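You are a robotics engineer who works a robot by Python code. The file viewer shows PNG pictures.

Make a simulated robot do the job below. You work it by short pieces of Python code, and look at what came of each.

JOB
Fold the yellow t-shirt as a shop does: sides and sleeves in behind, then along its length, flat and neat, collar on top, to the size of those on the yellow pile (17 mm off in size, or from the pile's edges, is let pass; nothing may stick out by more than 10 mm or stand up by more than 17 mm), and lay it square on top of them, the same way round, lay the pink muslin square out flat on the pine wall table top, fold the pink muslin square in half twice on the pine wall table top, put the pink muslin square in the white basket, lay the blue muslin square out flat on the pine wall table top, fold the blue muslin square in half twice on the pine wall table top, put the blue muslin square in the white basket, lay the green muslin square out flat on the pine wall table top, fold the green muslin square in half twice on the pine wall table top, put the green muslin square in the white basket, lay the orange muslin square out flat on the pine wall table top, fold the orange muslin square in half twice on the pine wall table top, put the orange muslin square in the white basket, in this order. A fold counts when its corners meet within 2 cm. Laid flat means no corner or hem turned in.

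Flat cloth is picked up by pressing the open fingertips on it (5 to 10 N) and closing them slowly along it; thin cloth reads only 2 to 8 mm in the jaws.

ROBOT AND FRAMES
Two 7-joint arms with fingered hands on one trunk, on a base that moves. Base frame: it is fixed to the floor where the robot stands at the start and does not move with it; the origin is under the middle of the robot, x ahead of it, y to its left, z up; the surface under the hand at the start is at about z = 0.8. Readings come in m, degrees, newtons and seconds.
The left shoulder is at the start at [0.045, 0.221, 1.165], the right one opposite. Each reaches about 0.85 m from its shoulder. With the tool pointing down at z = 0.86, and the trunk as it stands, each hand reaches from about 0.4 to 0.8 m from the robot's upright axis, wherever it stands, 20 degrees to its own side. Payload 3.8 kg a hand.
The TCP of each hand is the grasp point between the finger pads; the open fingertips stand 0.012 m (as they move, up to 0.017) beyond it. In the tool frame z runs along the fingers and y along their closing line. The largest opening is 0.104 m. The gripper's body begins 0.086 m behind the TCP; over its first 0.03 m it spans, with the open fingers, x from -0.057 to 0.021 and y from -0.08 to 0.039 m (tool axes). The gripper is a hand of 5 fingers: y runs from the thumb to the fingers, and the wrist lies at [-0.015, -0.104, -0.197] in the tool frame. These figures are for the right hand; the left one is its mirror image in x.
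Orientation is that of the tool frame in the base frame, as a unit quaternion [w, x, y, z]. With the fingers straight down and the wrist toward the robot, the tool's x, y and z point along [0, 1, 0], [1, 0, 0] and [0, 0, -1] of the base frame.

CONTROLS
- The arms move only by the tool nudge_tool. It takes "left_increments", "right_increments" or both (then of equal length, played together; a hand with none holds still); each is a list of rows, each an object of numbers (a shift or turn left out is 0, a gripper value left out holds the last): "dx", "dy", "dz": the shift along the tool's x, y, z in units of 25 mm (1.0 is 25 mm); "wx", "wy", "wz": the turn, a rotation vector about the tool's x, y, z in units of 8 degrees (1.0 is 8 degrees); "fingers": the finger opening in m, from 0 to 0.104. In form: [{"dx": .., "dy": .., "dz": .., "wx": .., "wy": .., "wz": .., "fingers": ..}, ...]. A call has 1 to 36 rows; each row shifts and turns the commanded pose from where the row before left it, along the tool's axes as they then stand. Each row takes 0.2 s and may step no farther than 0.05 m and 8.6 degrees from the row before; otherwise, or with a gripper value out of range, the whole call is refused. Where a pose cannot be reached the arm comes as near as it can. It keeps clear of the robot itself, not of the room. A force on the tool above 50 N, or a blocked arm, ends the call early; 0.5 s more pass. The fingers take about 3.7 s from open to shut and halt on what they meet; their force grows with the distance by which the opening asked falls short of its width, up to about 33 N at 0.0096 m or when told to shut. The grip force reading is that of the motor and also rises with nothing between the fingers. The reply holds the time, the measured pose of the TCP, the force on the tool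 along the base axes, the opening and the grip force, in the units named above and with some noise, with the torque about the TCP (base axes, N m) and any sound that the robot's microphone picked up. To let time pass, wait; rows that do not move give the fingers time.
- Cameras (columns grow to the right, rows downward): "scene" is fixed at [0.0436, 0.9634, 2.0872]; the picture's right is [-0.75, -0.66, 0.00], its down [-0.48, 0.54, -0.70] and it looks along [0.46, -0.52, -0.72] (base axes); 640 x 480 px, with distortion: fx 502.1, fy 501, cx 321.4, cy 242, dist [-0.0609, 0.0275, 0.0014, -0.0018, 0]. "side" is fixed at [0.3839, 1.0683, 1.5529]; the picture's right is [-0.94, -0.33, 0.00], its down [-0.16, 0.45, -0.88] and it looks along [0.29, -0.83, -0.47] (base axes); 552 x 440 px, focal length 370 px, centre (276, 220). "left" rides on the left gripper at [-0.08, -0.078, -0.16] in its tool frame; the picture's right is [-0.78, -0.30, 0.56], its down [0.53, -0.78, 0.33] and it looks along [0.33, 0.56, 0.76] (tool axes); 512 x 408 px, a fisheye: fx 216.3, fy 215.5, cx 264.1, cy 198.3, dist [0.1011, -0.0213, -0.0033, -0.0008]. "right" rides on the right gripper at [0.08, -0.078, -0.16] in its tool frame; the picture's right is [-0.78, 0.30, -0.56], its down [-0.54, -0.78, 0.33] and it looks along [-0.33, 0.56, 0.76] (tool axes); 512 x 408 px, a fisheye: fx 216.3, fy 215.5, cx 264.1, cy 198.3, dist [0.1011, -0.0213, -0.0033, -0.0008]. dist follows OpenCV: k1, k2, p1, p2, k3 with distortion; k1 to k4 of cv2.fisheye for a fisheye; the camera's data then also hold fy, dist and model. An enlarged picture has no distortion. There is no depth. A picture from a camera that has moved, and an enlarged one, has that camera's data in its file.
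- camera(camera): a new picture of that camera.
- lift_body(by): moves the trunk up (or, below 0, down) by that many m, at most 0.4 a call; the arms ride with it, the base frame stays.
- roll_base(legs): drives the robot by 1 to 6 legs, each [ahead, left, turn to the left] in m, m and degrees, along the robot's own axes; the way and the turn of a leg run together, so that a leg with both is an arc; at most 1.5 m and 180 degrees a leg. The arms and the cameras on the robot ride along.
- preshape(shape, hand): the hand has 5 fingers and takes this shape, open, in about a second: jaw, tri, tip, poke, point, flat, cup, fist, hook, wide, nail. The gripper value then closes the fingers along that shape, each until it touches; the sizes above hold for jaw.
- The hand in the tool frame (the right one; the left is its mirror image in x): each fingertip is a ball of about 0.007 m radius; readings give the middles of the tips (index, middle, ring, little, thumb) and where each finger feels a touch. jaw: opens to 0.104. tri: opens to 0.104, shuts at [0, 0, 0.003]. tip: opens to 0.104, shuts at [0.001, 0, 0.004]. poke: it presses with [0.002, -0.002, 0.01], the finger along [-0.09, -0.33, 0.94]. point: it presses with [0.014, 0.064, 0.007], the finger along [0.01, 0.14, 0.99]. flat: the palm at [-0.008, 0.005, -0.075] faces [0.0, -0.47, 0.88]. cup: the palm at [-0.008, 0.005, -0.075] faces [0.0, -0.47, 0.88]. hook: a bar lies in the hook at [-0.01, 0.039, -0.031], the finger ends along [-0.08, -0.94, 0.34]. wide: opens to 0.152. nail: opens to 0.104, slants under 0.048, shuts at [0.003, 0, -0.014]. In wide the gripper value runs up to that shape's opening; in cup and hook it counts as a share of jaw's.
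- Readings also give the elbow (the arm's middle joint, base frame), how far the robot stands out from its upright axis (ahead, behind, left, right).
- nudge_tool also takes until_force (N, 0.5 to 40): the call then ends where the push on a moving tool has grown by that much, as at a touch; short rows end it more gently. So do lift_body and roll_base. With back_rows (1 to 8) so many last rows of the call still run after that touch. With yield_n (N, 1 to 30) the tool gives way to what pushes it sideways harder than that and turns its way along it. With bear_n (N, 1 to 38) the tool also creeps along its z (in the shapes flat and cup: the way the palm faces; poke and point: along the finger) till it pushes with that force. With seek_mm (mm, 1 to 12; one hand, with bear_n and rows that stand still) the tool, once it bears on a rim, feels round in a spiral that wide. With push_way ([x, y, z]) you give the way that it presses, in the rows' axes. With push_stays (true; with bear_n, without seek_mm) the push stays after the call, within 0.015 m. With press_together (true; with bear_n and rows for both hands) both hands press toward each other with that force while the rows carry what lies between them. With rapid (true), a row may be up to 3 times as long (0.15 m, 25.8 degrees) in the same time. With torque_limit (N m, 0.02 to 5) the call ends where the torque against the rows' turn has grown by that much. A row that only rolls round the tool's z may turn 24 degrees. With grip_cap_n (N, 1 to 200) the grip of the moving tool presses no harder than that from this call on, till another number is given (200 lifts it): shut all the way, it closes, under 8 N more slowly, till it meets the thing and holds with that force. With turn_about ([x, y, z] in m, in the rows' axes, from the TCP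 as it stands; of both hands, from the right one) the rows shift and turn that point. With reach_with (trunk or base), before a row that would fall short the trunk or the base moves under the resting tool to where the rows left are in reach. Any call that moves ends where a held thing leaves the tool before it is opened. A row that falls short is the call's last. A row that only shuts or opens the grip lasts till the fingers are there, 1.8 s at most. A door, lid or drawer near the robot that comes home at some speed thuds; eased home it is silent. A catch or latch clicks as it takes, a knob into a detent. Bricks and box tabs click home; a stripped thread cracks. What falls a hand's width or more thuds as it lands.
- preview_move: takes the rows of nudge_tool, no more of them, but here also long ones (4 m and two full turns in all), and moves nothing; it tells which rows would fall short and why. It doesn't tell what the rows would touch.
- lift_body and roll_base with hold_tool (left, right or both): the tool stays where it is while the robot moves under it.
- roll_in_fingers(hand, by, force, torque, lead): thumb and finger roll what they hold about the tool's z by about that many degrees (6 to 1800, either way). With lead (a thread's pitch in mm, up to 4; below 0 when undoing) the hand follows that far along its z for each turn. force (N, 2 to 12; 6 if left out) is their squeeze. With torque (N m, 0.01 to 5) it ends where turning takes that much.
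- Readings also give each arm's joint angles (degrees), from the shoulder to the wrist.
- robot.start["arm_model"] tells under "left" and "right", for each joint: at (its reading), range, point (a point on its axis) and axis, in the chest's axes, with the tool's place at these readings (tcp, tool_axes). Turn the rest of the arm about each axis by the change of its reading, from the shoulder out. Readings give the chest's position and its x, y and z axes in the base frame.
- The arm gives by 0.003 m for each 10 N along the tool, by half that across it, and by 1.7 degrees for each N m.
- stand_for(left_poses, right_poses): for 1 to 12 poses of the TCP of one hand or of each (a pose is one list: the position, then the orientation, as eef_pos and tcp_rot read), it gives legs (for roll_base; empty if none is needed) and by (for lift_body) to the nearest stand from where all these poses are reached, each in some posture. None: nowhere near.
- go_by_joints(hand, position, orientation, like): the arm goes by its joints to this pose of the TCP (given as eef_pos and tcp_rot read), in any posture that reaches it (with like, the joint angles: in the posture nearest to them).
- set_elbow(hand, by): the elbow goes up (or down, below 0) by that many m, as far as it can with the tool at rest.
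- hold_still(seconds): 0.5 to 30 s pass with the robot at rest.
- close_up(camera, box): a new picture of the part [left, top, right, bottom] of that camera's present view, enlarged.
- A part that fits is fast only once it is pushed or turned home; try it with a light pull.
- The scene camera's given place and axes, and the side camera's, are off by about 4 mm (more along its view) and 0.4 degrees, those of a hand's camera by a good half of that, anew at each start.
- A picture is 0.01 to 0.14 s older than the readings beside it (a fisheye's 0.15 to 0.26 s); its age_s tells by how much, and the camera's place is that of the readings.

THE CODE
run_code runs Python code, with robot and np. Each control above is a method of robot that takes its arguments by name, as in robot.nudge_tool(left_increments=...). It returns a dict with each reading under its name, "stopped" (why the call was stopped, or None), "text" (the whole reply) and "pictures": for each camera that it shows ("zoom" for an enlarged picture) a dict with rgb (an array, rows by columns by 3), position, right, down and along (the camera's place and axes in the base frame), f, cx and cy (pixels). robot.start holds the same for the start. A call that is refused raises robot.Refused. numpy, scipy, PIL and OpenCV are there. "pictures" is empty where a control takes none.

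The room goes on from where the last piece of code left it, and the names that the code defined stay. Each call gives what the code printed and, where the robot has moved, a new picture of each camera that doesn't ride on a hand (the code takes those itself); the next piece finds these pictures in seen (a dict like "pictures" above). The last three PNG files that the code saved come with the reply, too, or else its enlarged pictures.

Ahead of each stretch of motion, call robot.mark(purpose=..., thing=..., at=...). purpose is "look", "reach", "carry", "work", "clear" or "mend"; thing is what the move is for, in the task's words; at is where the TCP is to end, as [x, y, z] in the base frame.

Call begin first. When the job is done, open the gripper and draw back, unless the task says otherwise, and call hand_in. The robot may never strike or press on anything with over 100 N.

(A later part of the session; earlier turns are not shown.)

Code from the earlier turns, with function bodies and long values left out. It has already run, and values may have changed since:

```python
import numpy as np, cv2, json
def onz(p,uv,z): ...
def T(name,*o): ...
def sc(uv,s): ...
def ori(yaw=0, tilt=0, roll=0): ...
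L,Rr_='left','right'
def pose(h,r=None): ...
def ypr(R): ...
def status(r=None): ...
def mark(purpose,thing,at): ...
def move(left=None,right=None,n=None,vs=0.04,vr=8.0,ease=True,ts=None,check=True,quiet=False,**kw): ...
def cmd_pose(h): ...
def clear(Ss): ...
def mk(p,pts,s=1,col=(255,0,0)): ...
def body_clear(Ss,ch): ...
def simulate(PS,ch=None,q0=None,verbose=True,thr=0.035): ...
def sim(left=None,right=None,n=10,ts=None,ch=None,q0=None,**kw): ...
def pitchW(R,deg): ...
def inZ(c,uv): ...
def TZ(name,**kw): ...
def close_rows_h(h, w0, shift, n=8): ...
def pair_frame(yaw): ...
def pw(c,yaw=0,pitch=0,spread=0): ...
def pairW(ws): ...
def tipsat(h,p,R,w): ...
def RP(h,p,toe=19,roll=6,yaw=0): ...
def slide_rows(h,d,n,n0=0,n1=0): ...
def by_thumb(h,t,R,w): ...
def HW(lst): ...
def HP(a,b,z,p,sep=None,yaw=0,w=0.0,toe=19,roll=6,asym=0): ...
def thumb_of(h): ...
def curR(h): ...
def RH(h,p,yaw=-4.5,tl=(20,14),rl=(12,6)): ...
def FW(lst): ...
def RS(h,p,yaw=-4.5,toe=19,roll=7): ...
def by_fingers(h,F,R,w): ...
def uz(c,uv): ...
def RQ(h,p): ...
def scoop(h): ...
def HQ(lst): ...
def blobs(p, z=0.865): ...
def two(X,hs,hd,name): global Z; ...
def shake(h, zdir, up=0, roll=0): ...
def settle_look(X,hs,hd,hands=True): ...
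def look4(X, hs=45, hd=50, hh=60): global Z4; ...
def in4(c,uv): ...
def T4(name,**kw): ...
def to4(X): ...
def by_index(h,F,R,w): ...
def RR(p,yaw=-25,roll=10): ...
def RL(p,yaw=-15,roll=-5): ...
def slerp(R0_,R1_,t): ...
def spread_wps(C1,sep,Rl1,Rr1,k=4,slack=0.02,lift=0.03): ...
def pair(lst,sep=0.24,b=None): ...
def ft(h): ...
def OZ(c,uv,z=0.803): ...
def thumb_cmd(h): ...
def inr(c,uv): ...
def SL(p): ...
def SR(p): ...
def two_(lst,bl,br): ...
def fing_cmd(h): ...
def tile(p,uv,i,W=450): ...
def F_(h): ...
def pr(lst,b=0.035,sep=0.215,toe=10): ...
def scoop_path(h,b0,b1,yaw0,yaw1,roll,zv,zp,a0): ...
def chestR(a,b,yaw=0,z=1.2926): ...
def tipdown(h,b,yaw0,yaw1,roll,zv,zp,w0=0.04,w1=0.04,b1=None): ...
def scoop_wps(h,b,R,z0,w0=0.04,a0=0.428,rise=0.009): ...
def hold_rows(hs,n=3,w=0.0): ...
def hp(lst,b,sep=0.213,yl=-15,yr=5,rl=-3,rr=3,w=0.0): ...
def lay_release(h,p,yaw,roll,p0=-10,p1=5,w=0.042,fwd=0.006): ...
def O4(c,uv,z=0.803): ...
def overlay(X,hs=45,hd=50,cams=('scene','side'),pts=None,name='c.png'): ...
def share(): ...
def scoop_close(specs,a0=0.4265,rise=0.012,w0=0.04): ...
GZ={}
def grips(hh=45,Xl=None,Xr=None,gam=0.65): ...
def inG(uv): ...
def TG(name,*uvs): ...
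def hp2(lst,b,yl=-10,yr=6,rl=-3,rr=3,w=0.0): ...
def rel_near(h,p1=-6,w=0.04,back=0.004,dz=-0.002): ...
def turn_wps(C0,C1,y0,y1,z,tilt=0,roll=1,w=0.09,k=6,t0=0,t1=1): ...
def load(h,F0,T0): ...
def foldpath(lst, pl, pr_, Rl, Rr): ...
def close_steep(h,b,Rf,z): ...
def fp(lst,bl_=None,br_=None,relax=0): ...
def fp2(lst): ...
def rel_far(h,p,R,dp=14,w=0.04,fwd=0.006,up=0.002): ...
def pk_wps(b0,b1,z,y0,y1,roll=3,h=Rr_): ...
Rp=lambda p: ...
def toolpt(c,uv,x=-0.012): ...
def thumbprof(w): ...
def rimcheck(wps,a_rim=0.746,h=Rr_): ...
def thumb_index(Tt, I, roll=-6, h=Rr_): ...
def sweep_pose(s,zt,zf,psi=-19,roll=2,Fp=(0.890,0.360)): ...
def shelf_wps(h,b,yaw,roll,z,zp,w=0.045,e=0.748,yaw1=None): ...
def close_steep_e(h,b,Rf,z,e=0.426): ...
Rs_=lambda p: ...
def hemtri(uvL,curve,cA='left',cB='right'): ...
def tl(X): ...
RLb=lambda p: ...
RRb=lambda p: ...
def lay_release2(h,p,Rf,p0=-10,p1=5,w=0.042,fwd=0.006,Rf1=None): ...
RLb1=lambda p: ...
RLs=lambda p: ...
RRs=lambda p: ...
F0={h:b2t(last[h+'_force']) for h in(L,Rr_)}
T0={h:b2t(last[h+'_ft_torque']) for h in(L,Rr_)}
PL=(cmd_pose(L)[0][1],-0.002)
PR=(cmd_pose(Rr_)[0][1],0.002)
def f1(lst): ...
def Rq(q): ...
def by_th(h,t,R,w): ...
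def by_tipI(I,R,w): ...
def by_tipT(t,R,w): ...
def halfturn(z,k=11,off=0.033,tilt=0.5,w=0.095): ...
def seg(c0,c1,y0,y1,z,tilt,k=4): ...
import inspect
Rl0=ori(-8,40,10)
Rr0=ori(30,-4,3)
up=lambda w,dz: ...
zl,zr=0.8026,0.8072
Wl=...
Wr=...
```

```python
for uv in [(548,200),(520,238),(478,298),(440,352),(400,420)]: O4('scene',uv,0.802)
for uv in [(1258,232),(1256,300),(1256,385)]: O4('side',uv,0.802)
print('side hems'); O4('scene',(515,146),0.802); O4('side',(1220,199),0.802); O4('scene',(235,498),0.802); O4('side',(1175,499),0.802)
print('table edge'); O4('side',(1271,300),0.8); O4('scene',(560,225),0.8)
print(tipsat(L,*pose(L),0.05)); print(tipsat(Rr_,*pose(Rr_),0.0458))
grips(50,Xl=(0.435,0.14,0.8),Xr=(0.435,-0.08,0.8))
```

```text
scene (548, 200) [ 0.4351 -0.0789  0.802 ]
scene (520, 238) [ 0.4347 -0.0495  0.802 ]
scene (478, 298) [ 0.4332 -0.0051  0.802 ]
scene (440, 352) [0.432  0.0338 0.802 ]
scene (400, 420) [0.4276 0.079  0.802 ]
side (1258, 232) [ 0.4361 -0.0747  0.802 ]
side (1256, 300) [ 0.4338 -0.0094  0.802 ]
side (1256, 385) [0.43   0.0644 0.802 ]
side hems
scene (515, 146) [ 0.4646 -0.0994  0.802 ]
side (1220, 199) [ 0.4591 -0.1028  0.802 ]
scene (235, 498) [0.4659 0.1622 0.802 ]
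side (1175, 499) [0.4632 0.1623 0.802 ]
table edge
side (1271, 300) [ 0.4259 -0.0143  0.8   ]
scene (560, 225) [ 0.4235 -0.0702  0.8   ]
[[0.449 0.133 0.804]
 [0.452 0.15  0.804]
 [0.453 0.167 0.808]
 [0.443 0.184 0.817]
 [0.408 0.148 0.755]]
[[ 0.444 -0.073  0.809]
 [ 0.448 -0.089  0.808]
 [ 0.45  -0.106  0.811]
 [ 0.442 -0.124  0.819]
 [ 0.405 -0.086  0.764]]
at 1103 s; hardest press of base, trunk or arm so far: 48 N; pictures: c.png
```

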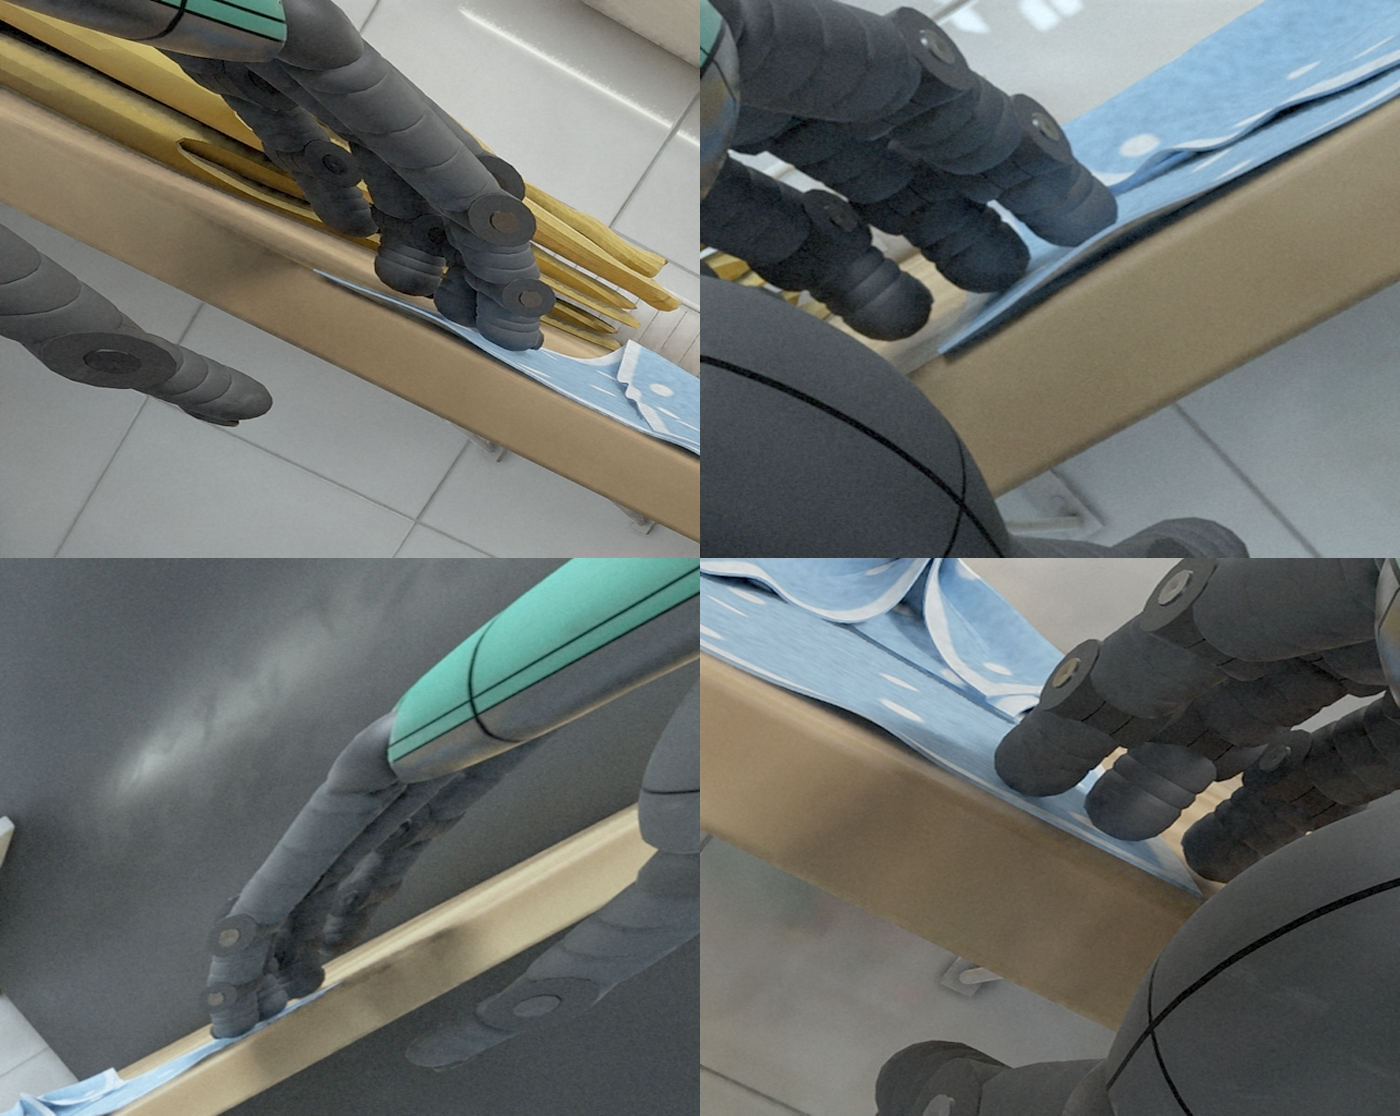

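```python
YL,YR=-10,14
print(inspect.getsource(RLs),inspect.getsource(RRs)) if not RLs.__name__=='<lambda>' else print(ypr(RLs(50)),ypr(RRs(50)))
Wr=[by_fingers(Rr_,(0.448,-0.077,0.8145),ori(14,48,3),0.052),by_fingers(Rr_,(0.463,-0.076,0.814),ori(14,44,3),0.064),by_fingers(Rr_,(0.466,-0.076,0.8073),ori(14,44,3),0.064)]
for w in Wr: print(tipsat(Rr_,*w)[4])
mark('reach','blue muslin square',Wr[-1][0])
r=move(right=Wr,n=7)
load(Rr_,F0[Rr_],T0[Rr_])
grips(50,Xl=(0.435,0.14,0.8),Xr=(0.445,-0.08,0.8))
```

```text
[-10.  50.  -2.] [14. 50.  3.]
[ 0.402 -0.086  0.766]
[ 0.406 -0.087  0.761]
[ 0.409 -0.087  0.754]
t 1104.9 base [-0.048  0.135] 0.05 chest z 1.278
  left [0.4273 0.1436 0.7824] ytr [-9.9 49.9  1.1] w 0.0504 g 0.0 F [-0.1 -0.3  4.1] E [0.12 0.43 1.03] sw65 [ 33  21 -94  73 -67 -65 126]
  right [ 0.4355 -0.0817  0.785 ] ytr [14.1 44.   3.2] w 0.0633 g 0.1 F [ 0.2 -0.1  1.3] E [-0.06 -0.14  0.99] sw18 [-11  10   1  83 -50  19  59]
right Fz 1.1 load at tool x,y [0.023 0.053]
at 1105 s; hardest press of base, trunk or arm so far: 48 N; pictures: scene, side, c.png
```

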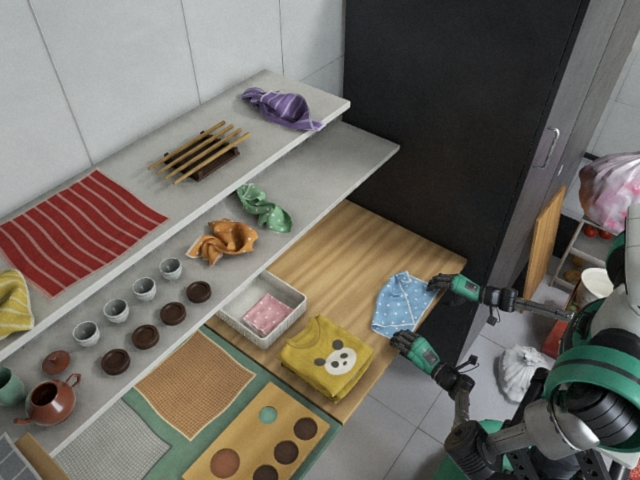

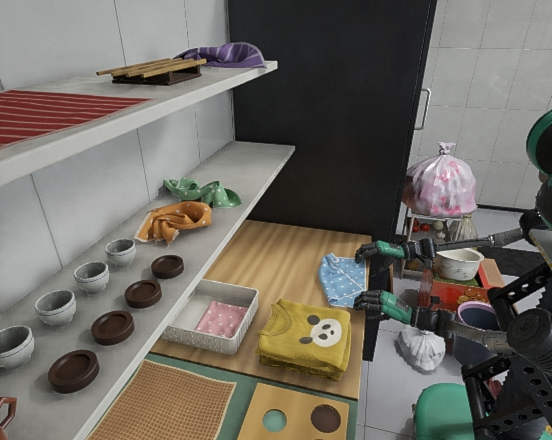

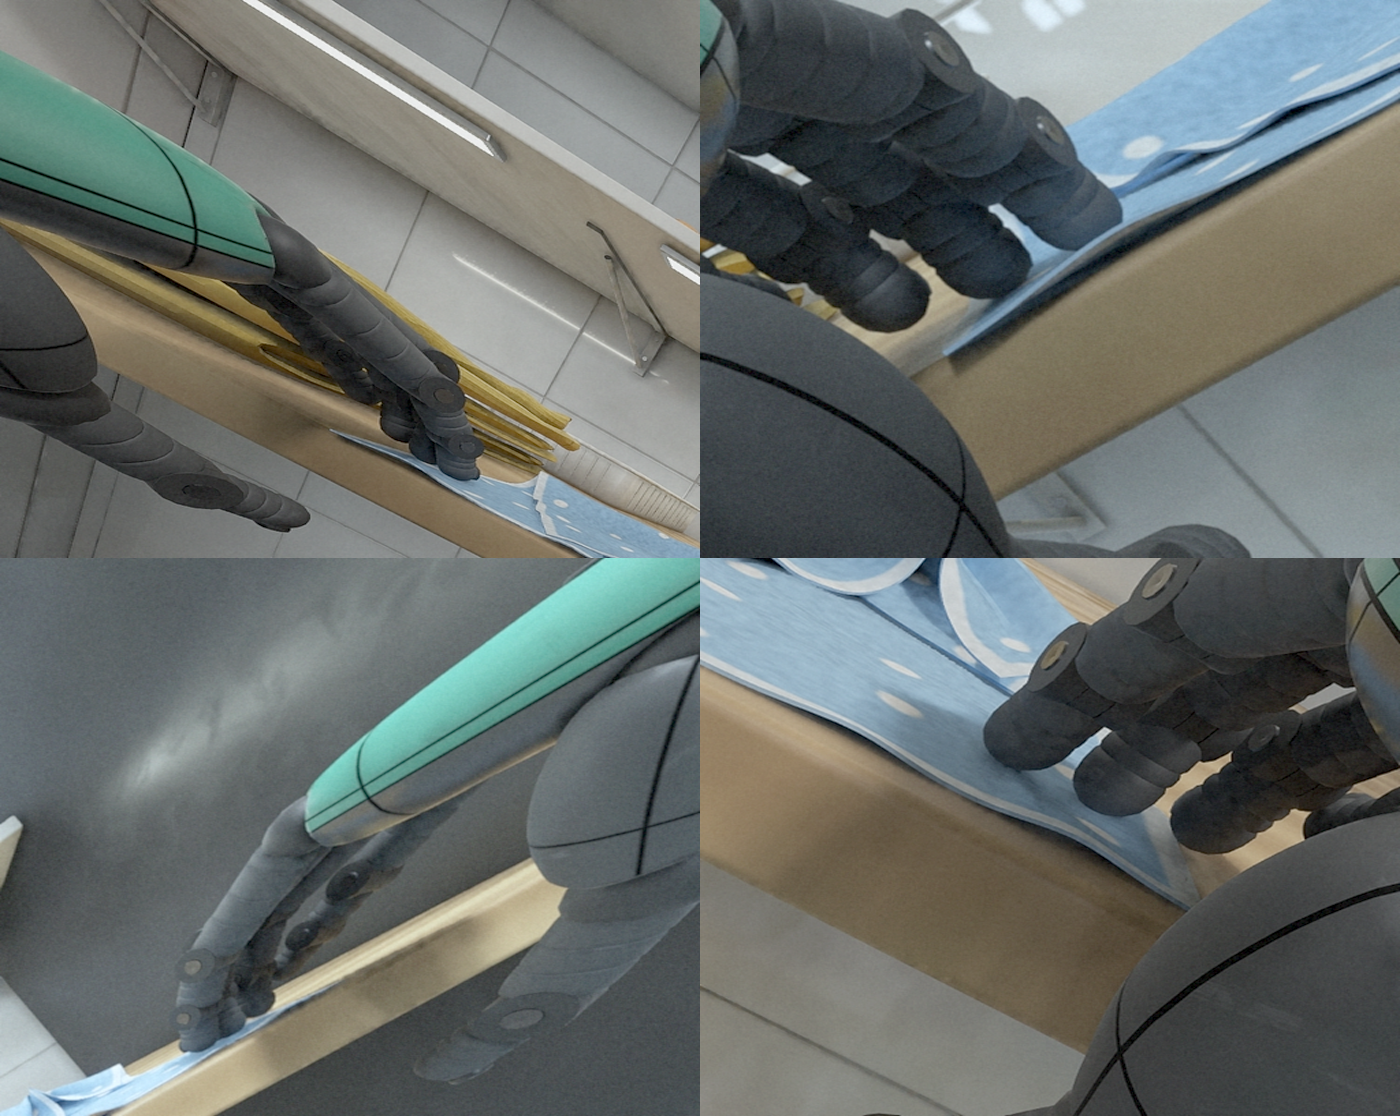

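```python
bL,bR=0.137,-0.076
Wl=[by_fingers(L,(0.449,bL,0.803),ori(-10,50,0.5),0.05),by_fingers(L,(0.445,bL,0.803),ori(-10,52,-1),0.047),by_fingers(L,(0.433,bL,0.8033),RLs(58),0.03)]
Wr=[by_fingers(Rr_,(0.464,bR,0.8068),RRs(44),0.064),by_fingers(Rr_,(0.447,bR,0.807),RRs(52),0.047),by_fingers(Rr_,(0.433,bR,0.8073),RRs(58),0.03)]
print(sim(left=Wl,right=Wr,n=12)[:2])
mark('work','blue muslin square',Wl[-1][0])
r=move(left=Wl,right=Wr,n=10,ts=[0.12,0.56,1])
for h in (L,Rr_): load(h,F0[h],T0[h])
grips(50,Xl=(0.425,0.14,0.8),Xr=(0.425,-0.08,0.8))
```

```text
err {'left': 0.0001, 'right': 0.0002} arm-arm (0.087, 'cam', 'cam', 11) {('right', 'body'): (0.01, 'elbow', 11)}
   left [ 31.  18. -96.  66. -76. -72. 136.] sw65 E [0.11 0.42 1.03]
   right [-10.  -2.  13.  74. -43.  42.  40.] sw1 E [-0.06 -0.08  0.99]
({'left': 0.0001, 'right': 0.0002}, (0.087, 'cam', 'cam', 11))
t 1107.4 base [-0.048  0.135] 0.05 chest z 1.278
  left [0.4184 0.1396 0.788 ] ytr [-10.1  58.   -2.1] w 0.029 g 0.0 F [-0.9 -0.3  2.2] E [0.11 0.42 1.03] sw65 [ 31  18 -96  66 -76 -72 135]
  right [ 0.419  -0.0782  0.7918] ytr [13.8 58.   3. ] w 0.0315 g 0.0 F [ 1.4 -0.5  3.6] E [-0.07 -0.1   0.99] sw8 [-11   2   7  74 -32  39  35]
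left Fz 1.2 load at tool x,y [0.045 0.017]
right Fz 3.4 load at tool x,y [0.002 0.017]
at 1107 s; hardest press of base, trunk or arm so far: 48 N; pictures: scene, side, c.png
```

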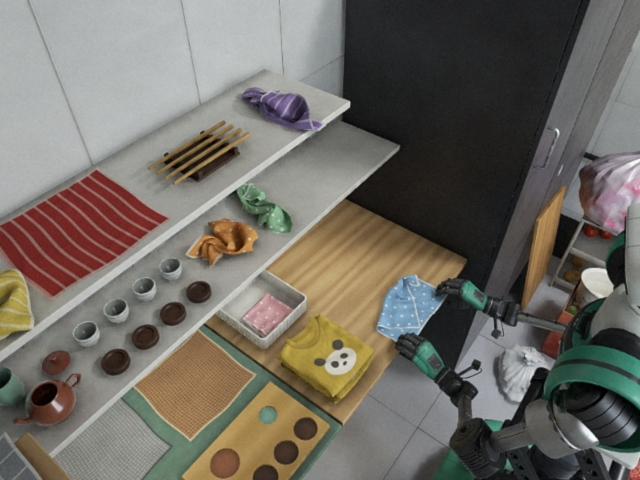

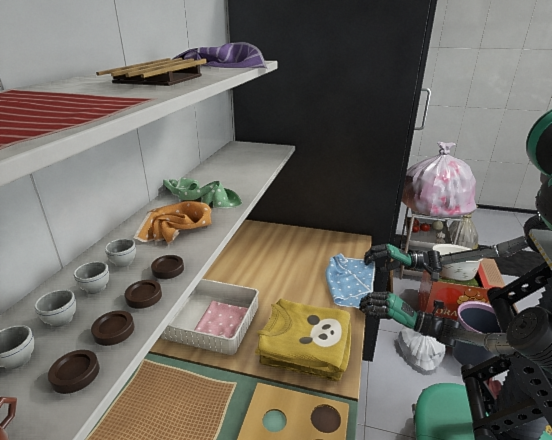

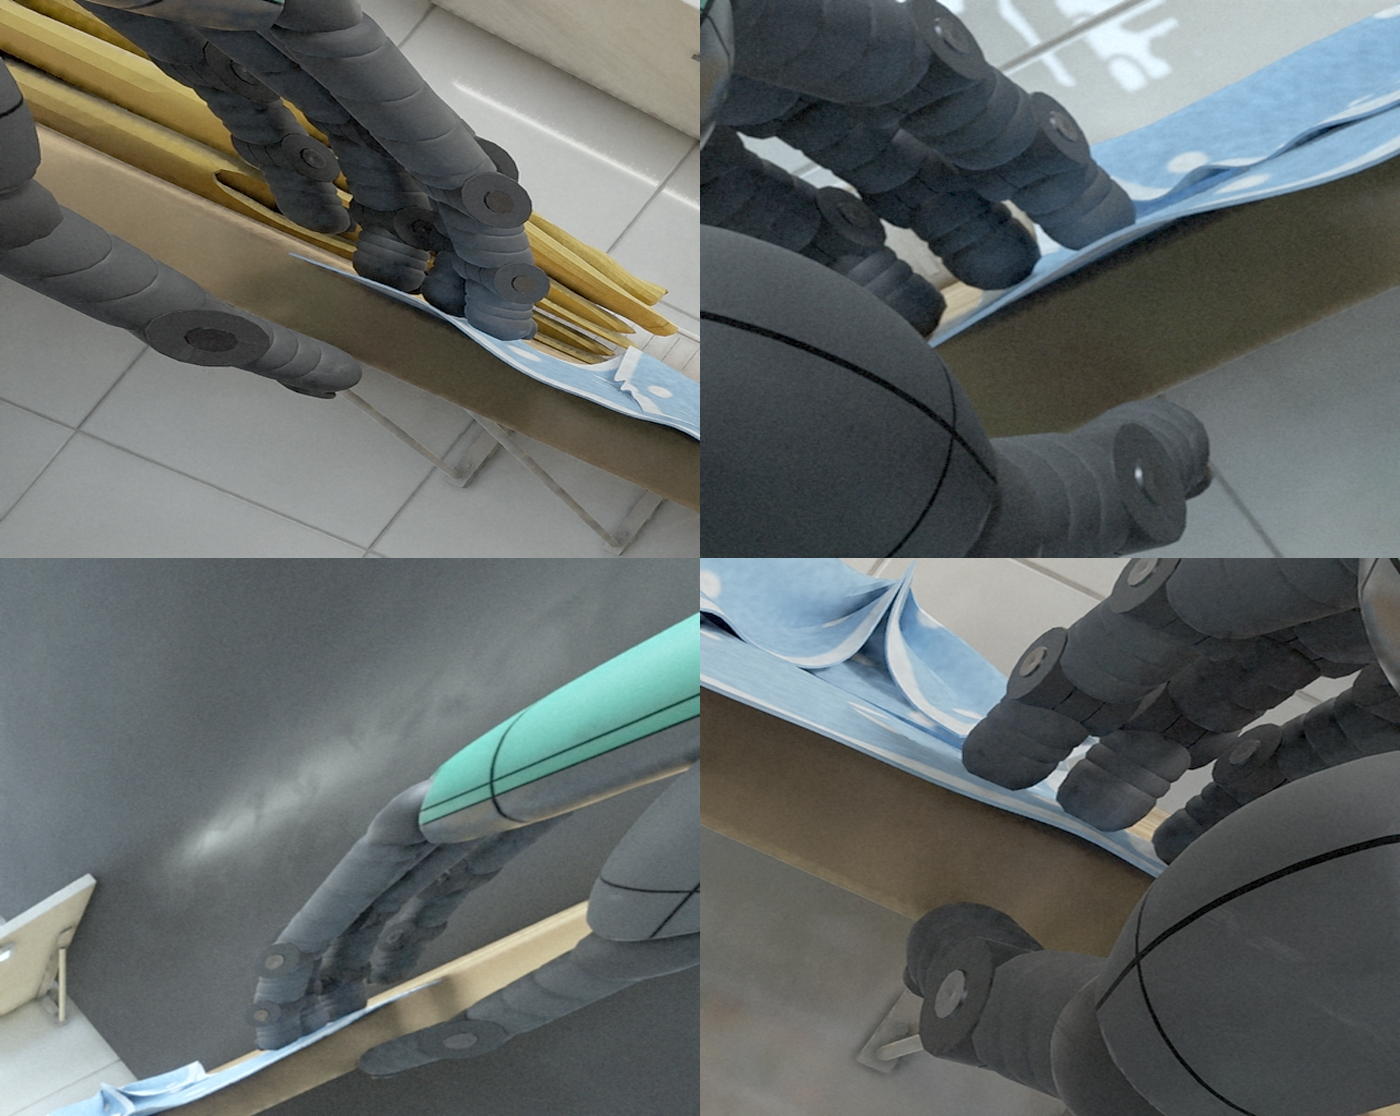

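```python
Wl=close_steep(L,bL,RLs,0.8035); Wr=close_steep(Rr_,bR,RRs,0.808)
mark('reach','blue muslin square',Wl[-1][0])
r=move(left=Wl+[Wl[-1]],right=Wr+[Wr[-1]],n=12,ease=False)
grips(45)
```

```text
t 1110.3 base [-0.048  0.135] 0.05 chest z 1.278
  left [0.4175 0.1382 0.8139] ytr [-9.8 50.2 -1.7] w 0.0049 g 8.3 F [-0.6  0.1  0.6] E [0.12 0.45 1.04] sw64 [ 34  25 -94  83 -65 -67 122]
  right [ 0.4178 -0.0778  0.8183] ytr [13.9 50.   2.7] w 0.0049 g 8.8 F [ 0.6 -0.3 -0.1] E [-0.09 -0.15  1.  ] sw21 [-16  12  -1  90 -30  20  42]
at 1112 s; hardest press of base, trunk or arm so far: 48 N; pictures: scene, side, c.png
```

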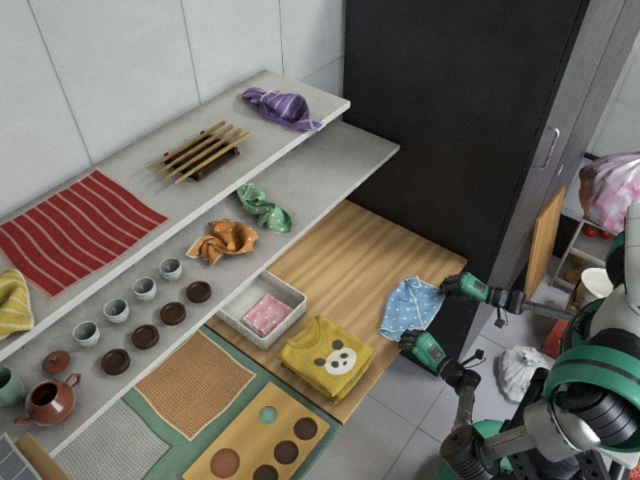

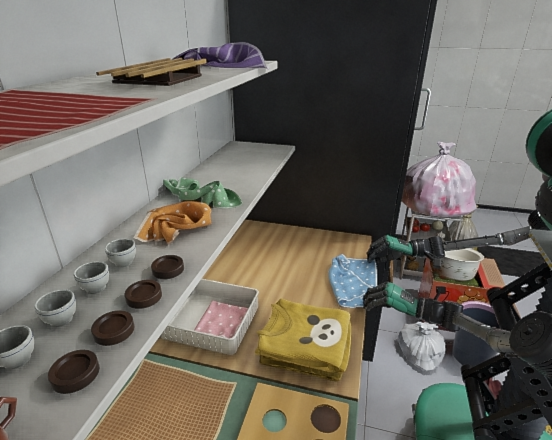

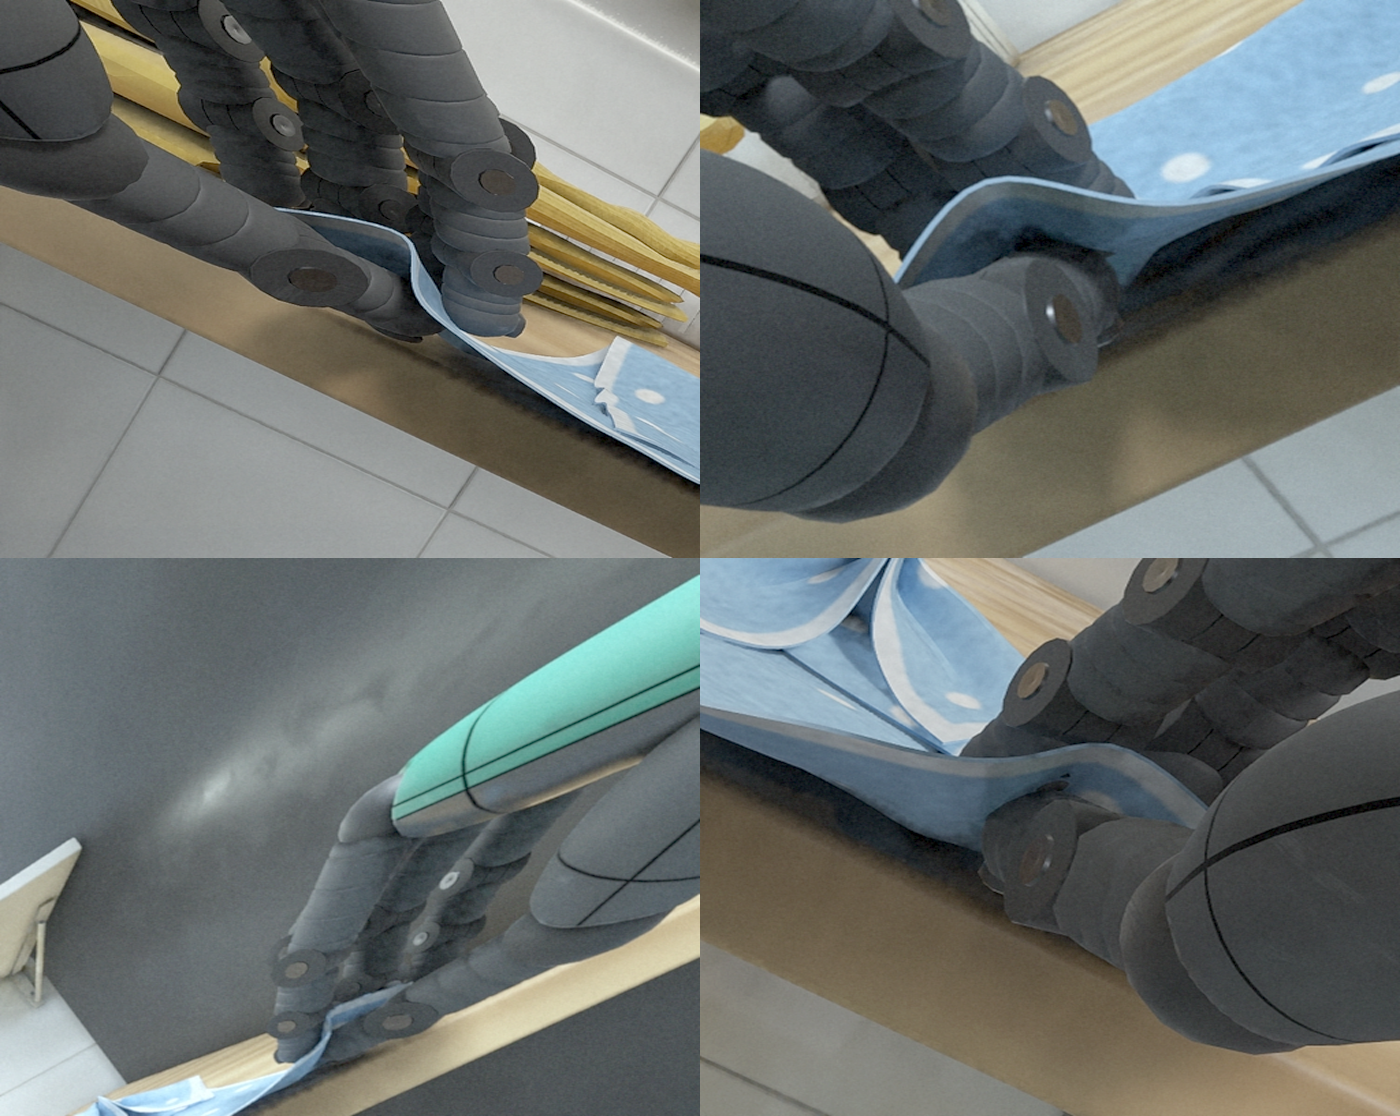

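```python
status()
(pl_,Rl_s),(pr_,Rr_s)=cmd_pose(L),cmd_pose(Rr_)
print(pl_,pr_,ypr(Rl_s),ypr(Rr_s),PL,PR)
PL=(pl_[1],-0.002); PR=(pr_[1],0.002)
W=f1([(0.43,0.86,42,0,-0.006),(0.46,0.95,32,0,-0.008),(0.50,1.03,26,0,-0.008),(0.52,1.085,24,0,-0.008)])
print(sim(**W,n=14)[:3])
```

```text
t 1110.3 base [-0.048  0.135] 0.05 chest z 1.278
  left [0.4175 0.1382 0.8139] ytr [-9.8 50.2 -1.7] w 0.0049 g 8.3 F [-0.6  0.1  0.6] E [0.12 0.45 1.04] sw64 [ 34  25 -94  83 -65 -67 122]
  right [ 0.4178 -0.0778  0.8183] ytr [13.9 50.   2.7] w 0.0049 g 8.8 F [ 0.6 -0.3 -0.1] E [-0.09 -0.15  1.  ] sw21 [-16  12  -1  90 -30  20  42]
[0.4175 0.1382 0.8139] [ 0.4178 -0.0778  0.8183] [-9.8163 50.1658 -1.738 ] [13.8976 50.0079  2.7419] (np.float64(0.1301490959231154), -0.002) (np.float64(-0.0832905112246056), 0.002)
err {'left': 0, 'right': 0.0001} arm-arm (0.076, 'cam', 'cam', 4) {}
   left [ 65.  31. -71. 107.  16. -69.  71.] sw68 E [0.21 0.48 1.17]
   right [ 39.  59. -38. 113.  39. -47.  43.] sw67 E [ 0.09 -0.33  1.16]
({'left': 0, 'right': 0.0001}, (0.076, 'cam', 'cam', 4), {('left', 'fridge'): (0.356, 'cam', 8), ('left', 'shelf'): (0.192, 'knuck', 13), ('left', 'shelf2'): (0.311, 'palm', 13), ('left', 'table'): (0.061, 'knuck', 0), ('left', 'basket'): (0.284, 'knuck', 6), ('left', 'pile'): (0.065, 'knuck', 0), ('left', 'wall'): (0.45, 'knuck', 13), ('left', 'body'): (0.069, 'fore', 0), ('right', 'fridge'): (0.084, 'fore', 13), ('right', 'shelf'): (0.19, 'knuck', 13), ('right', 'shelf2'): (0.343, 'palm', 13), ('right', 'table'): (0.064, 'knuck', 0), ('right', 'basket'): (0.427, 'knuck', 4), ('right', 'pile'): (0.338, 'cam', 1), ('right', 'wall'): (0.448, 'knuck', 13), ('right', 'body'): (0.102, 'elbow', 0)})
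at 1112 s; hardest press of base, trunk or arm so far: 48 N; pictures: none, as the robot has not moved
```

```python
mark('work','blue muslin square',(0.52,0.03,1.085))
r=move(**W,n=17,ts=[0.25,0.52,0.78,1])
import time; time.sleep(2.0)
look4((0.53,0.03,0.96),95,100,150)
```

```text
t 1115.6 base [-0.048  0.135] 0.05 chest z 1.279
  left [0.5218 0.1337 1.0823] ytr [-8.2 24.3 -6.1] w 0.0 g 14.3 F [-0.2  0.1  0.4] E [0.21 0.48 1.17] sw68 [ 65  31 -71 106  16 -68  71]
  right [ 0.5208 -0.0743  1.0867] ytr [11.4 24.6  8.9] w 0.0 g 14.0 F [ 0.5 -0.2 -0.1] E [ 0.09 -0.33  1.16] sw66 [ 38  59 -36 113  40 -47  42]
at 1118 s; hardest press of base, trunk or arm so far: 48 N; pictures: scene, side, a.png, b.png
```

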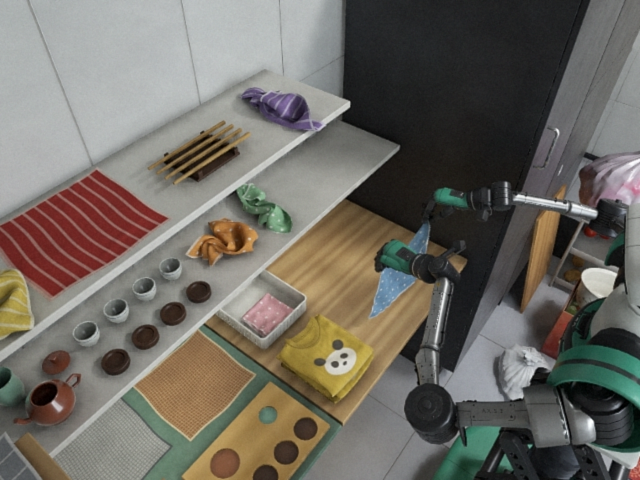

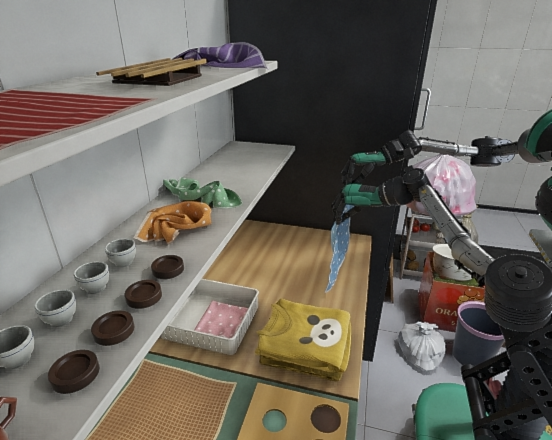

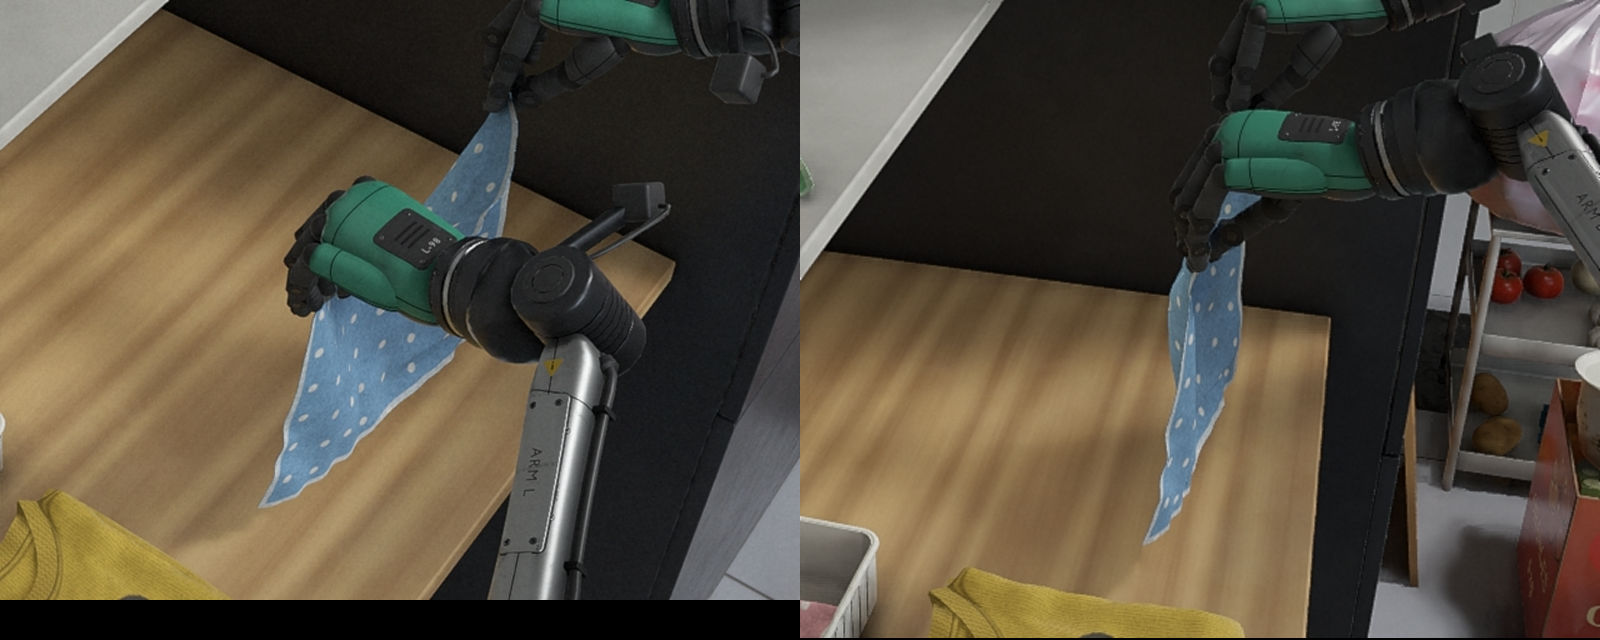

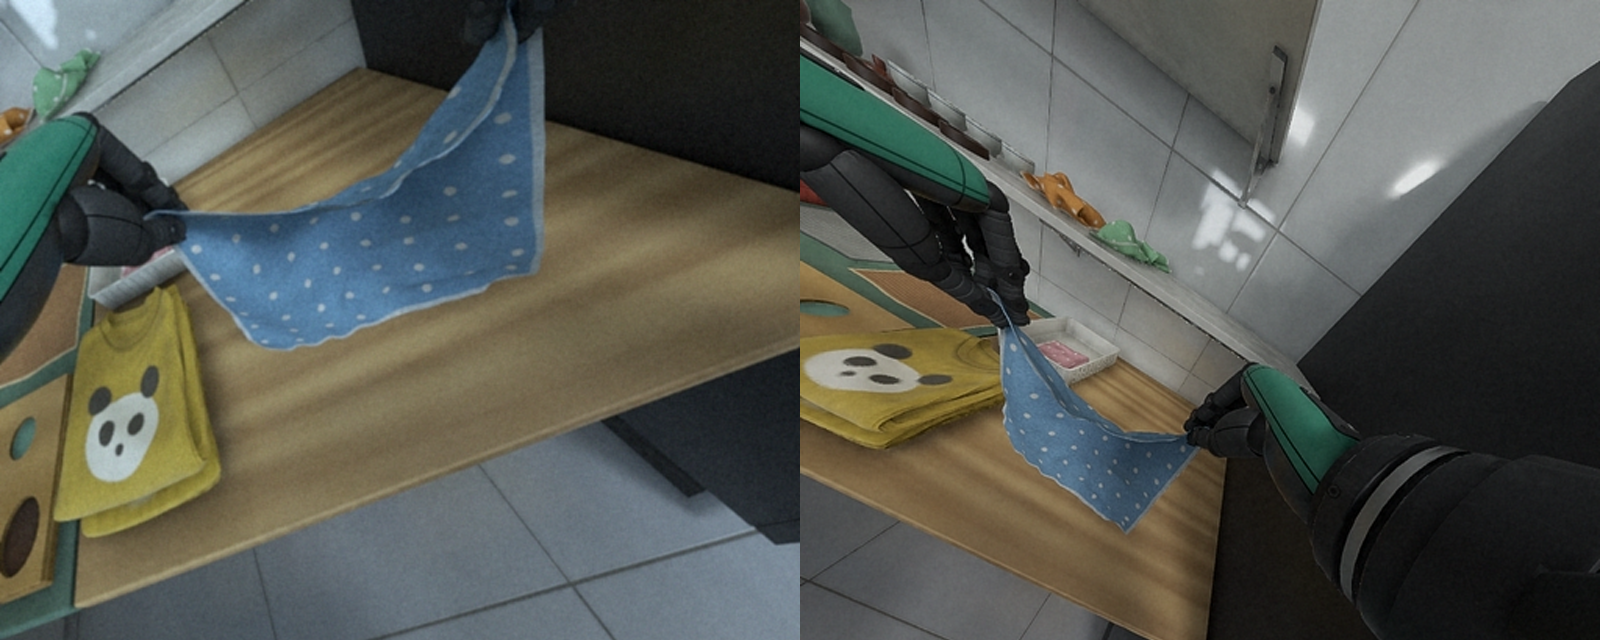

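```python
time.sleep(1.5)
grips(45)
look4((0.53,0.03,0.94),80,85,130)
```

```text
at 1118 s; hardest press of base, trunk or arm so far: 48 N; pictures: c.png, a.png, b.png
```

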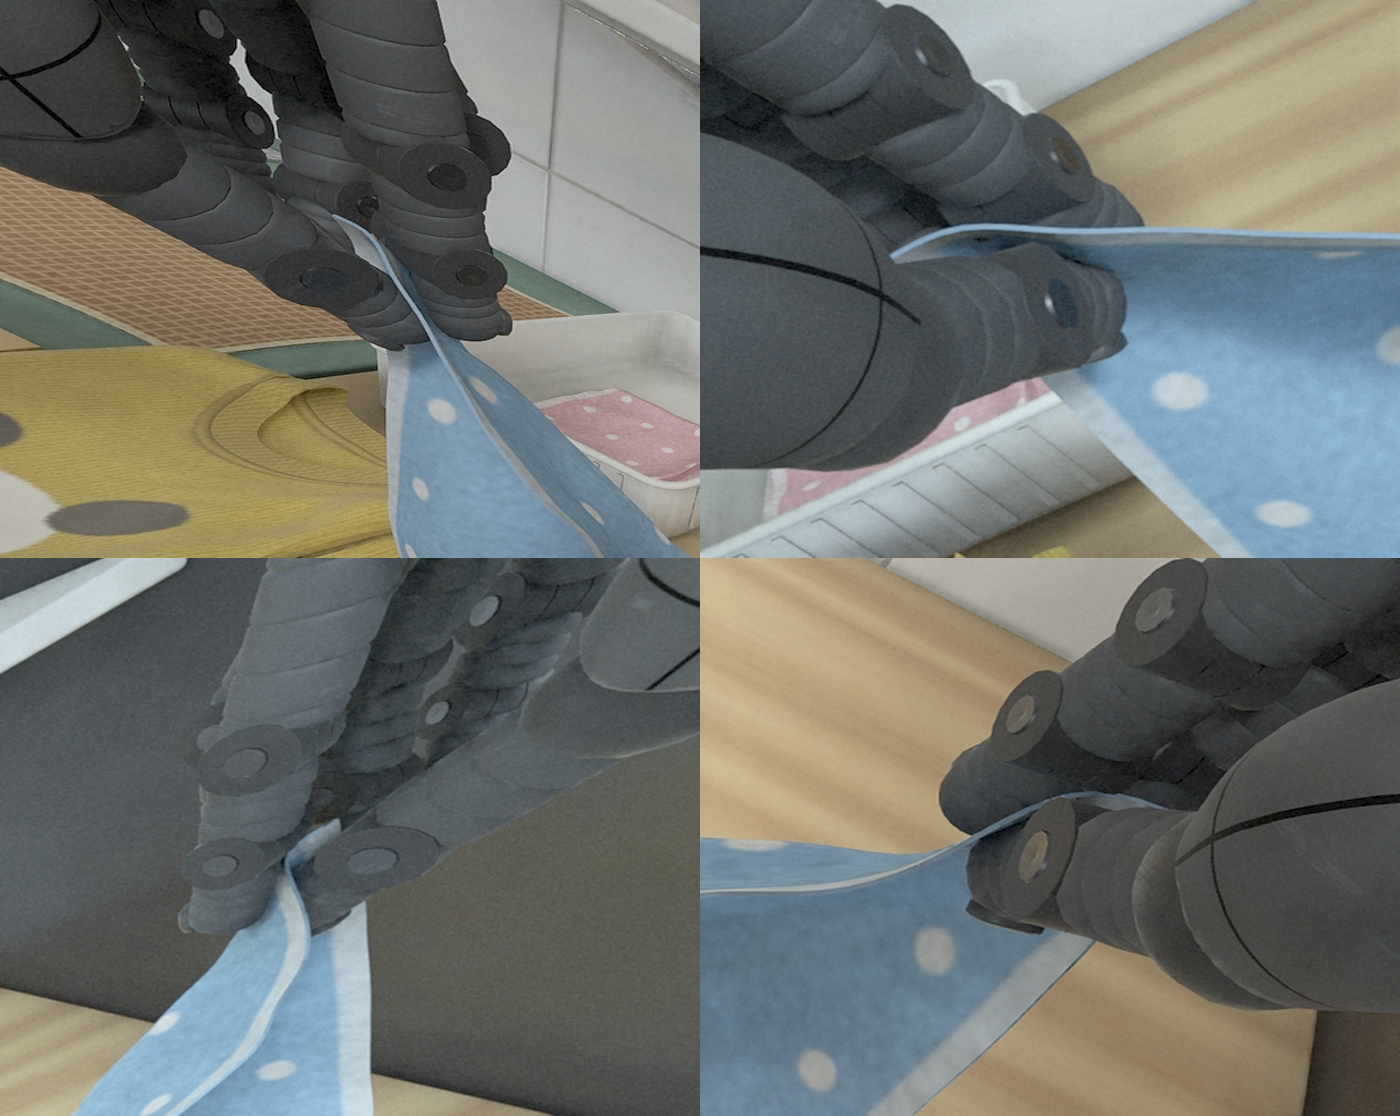

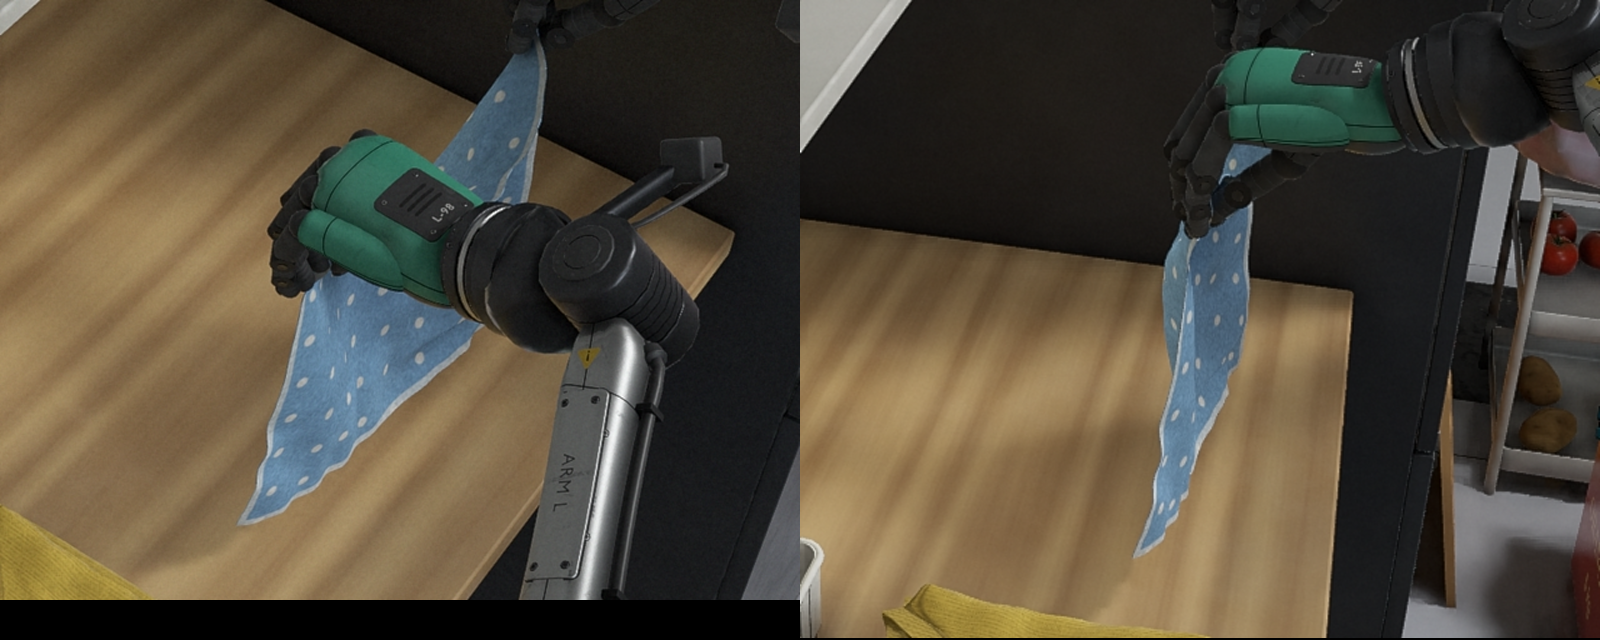

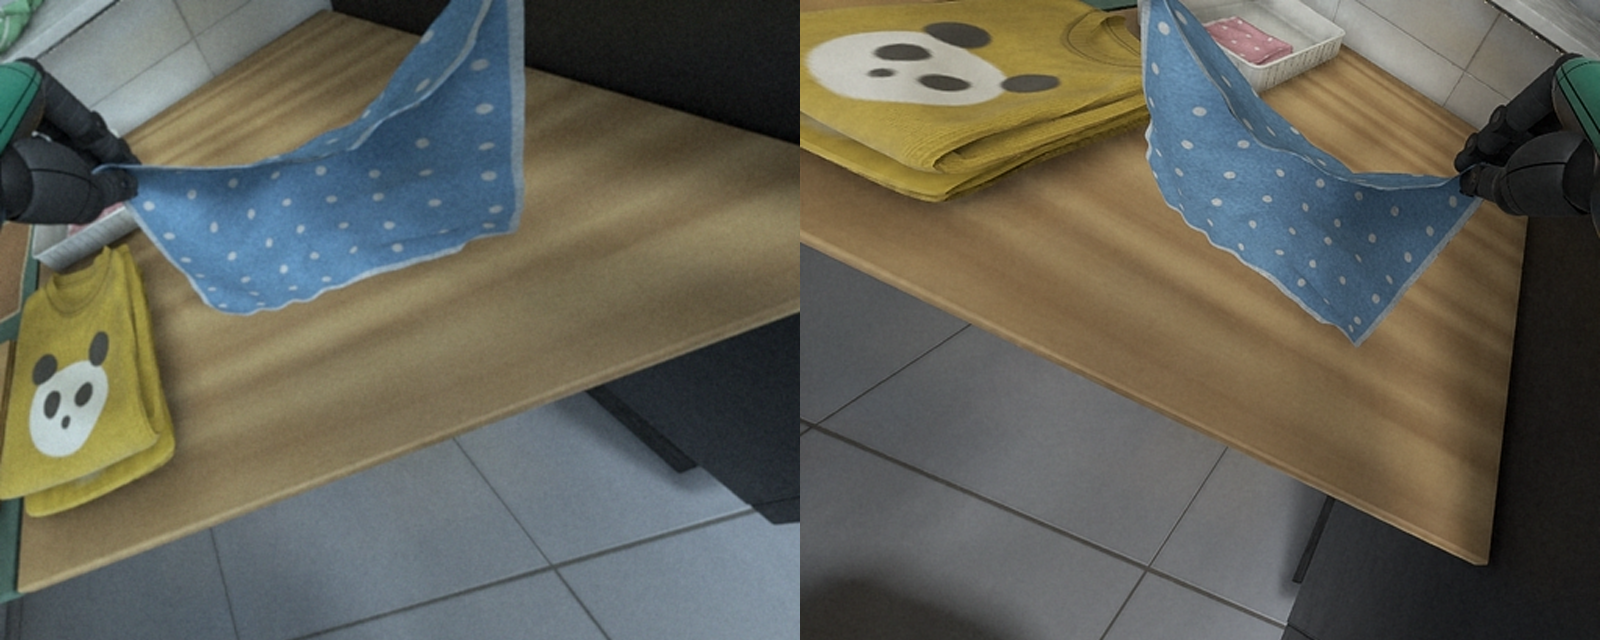

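```python
BLc=T4('BL',scene=(238,524),side=(1134,558))
BRc=T4('BR',left=(516,233),right=(1357,346))
def g4(k,uv): 
    p=GZ[k]; s=700/p['rgb'].shape[1]; u=uv[0]-(700 if k%2 else 0); v=uv[1]-(558 if k>1 else 0); return (p,sc((u,v),s))
for h,o in ((L,[g4(0,(333,216)),g4(1,(893,258))]),):
    X=T('left tip',*o); p,R=pose(h); print('tool',(R.T@(X-p)).round(4))
# dots near the grips
X=T('left dot',g4(0,(441,410)),g4(1,(1181,391))); p,R=pose(L); print((R.T@(X-p)).round(4))
X=T('left dot2',g4(0,(421,488)),g4(1,(1283,513))); p,R=pose(L); print((R.T@(X-p)).round(4))
X=T('right dot2',g4(2,(277,1071)),g4(3,(817,1070))); p,R=pose(Rr_); print((R.T@(X-p)).round(4))
# right tip on the plane y=0 of the tool
p,R=pose(Rr_)
def ray_plane(o,p0,nrm):
    cam_,px=o; X0=onz(cam_,px,0.0); c=np.array(cam_['position']); 
    X1=onz(cam_,px,0.5); d=X1-X0; t=((p0-X0)@nrm)/(d@nrm); return X0+t*d
for nm,o in (('tip',g4(2,(340,820))),('dot',g4(3,(934,950))),('dot2',g4(3,(817,1070))),('side hem',g4(3,(1090,942))),('side hem',g4(3,(915,1110)))):
    X=ray_plane(o,p+R@np.array([0,-0.001,0]),R[:,1]); print(nm,X.round(4),(R.T@(X-p)).round(4))
```

```text
BL [0.549  0.1652 0.8419] [array([0.3, 0.5]), array([-0.2, -0.3])]
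BR [ 0.5013 -0.0866  0.839 ] [array([-2.7, -2.5]), array([-1.5,  2.4])]
left tip [0.502  0.1329 1.1206] [array([-5. ,  6.3]), array([ -8.2, -13. ])]
tool [-0.0077 -0.0022 -0.0424]
left dot [0.5066 0.1202 1.0867] [array([-14.7,  12.4]), array([-16.6, -32.7])]
[-0.0159 -0.0109 -0.0079]
left dot2 [0.5006 0.1187 1.0697] [array([-16.7,  12.2]), array([-16.8, -34.9])]
[-0.0165 -0.0232  0.0053]
right dot2 [ 0.5003 -0.0596  1.0701] [array([12.8,  9.2]), array([ 12.9, -25.3])]
[ 0.0157 -0.0236  0.0104]
tip [ 0.5048 -0.0716  1.1187] [ 0.0107 -0.001  -0.0342]
dot [ 0.5307 -0.0676  1.0604] [ 0.0005 -0.001   0.0289]
dot2 [ 0.5603 -0.0691  0.9959] [-0.0166 -0.001   0.0978]
side hem [ 0.5223 -0.0809  1.0828] [-0.0072 -0.001   0.0026]
side hem [ 0.5612 -0.0867  0.9989] [-0.0334 -0.001   0.0916]
at 1118 s; hardest press of base, trunk or arm so far: 48 N; pictures: none, as the robot has not moved
```

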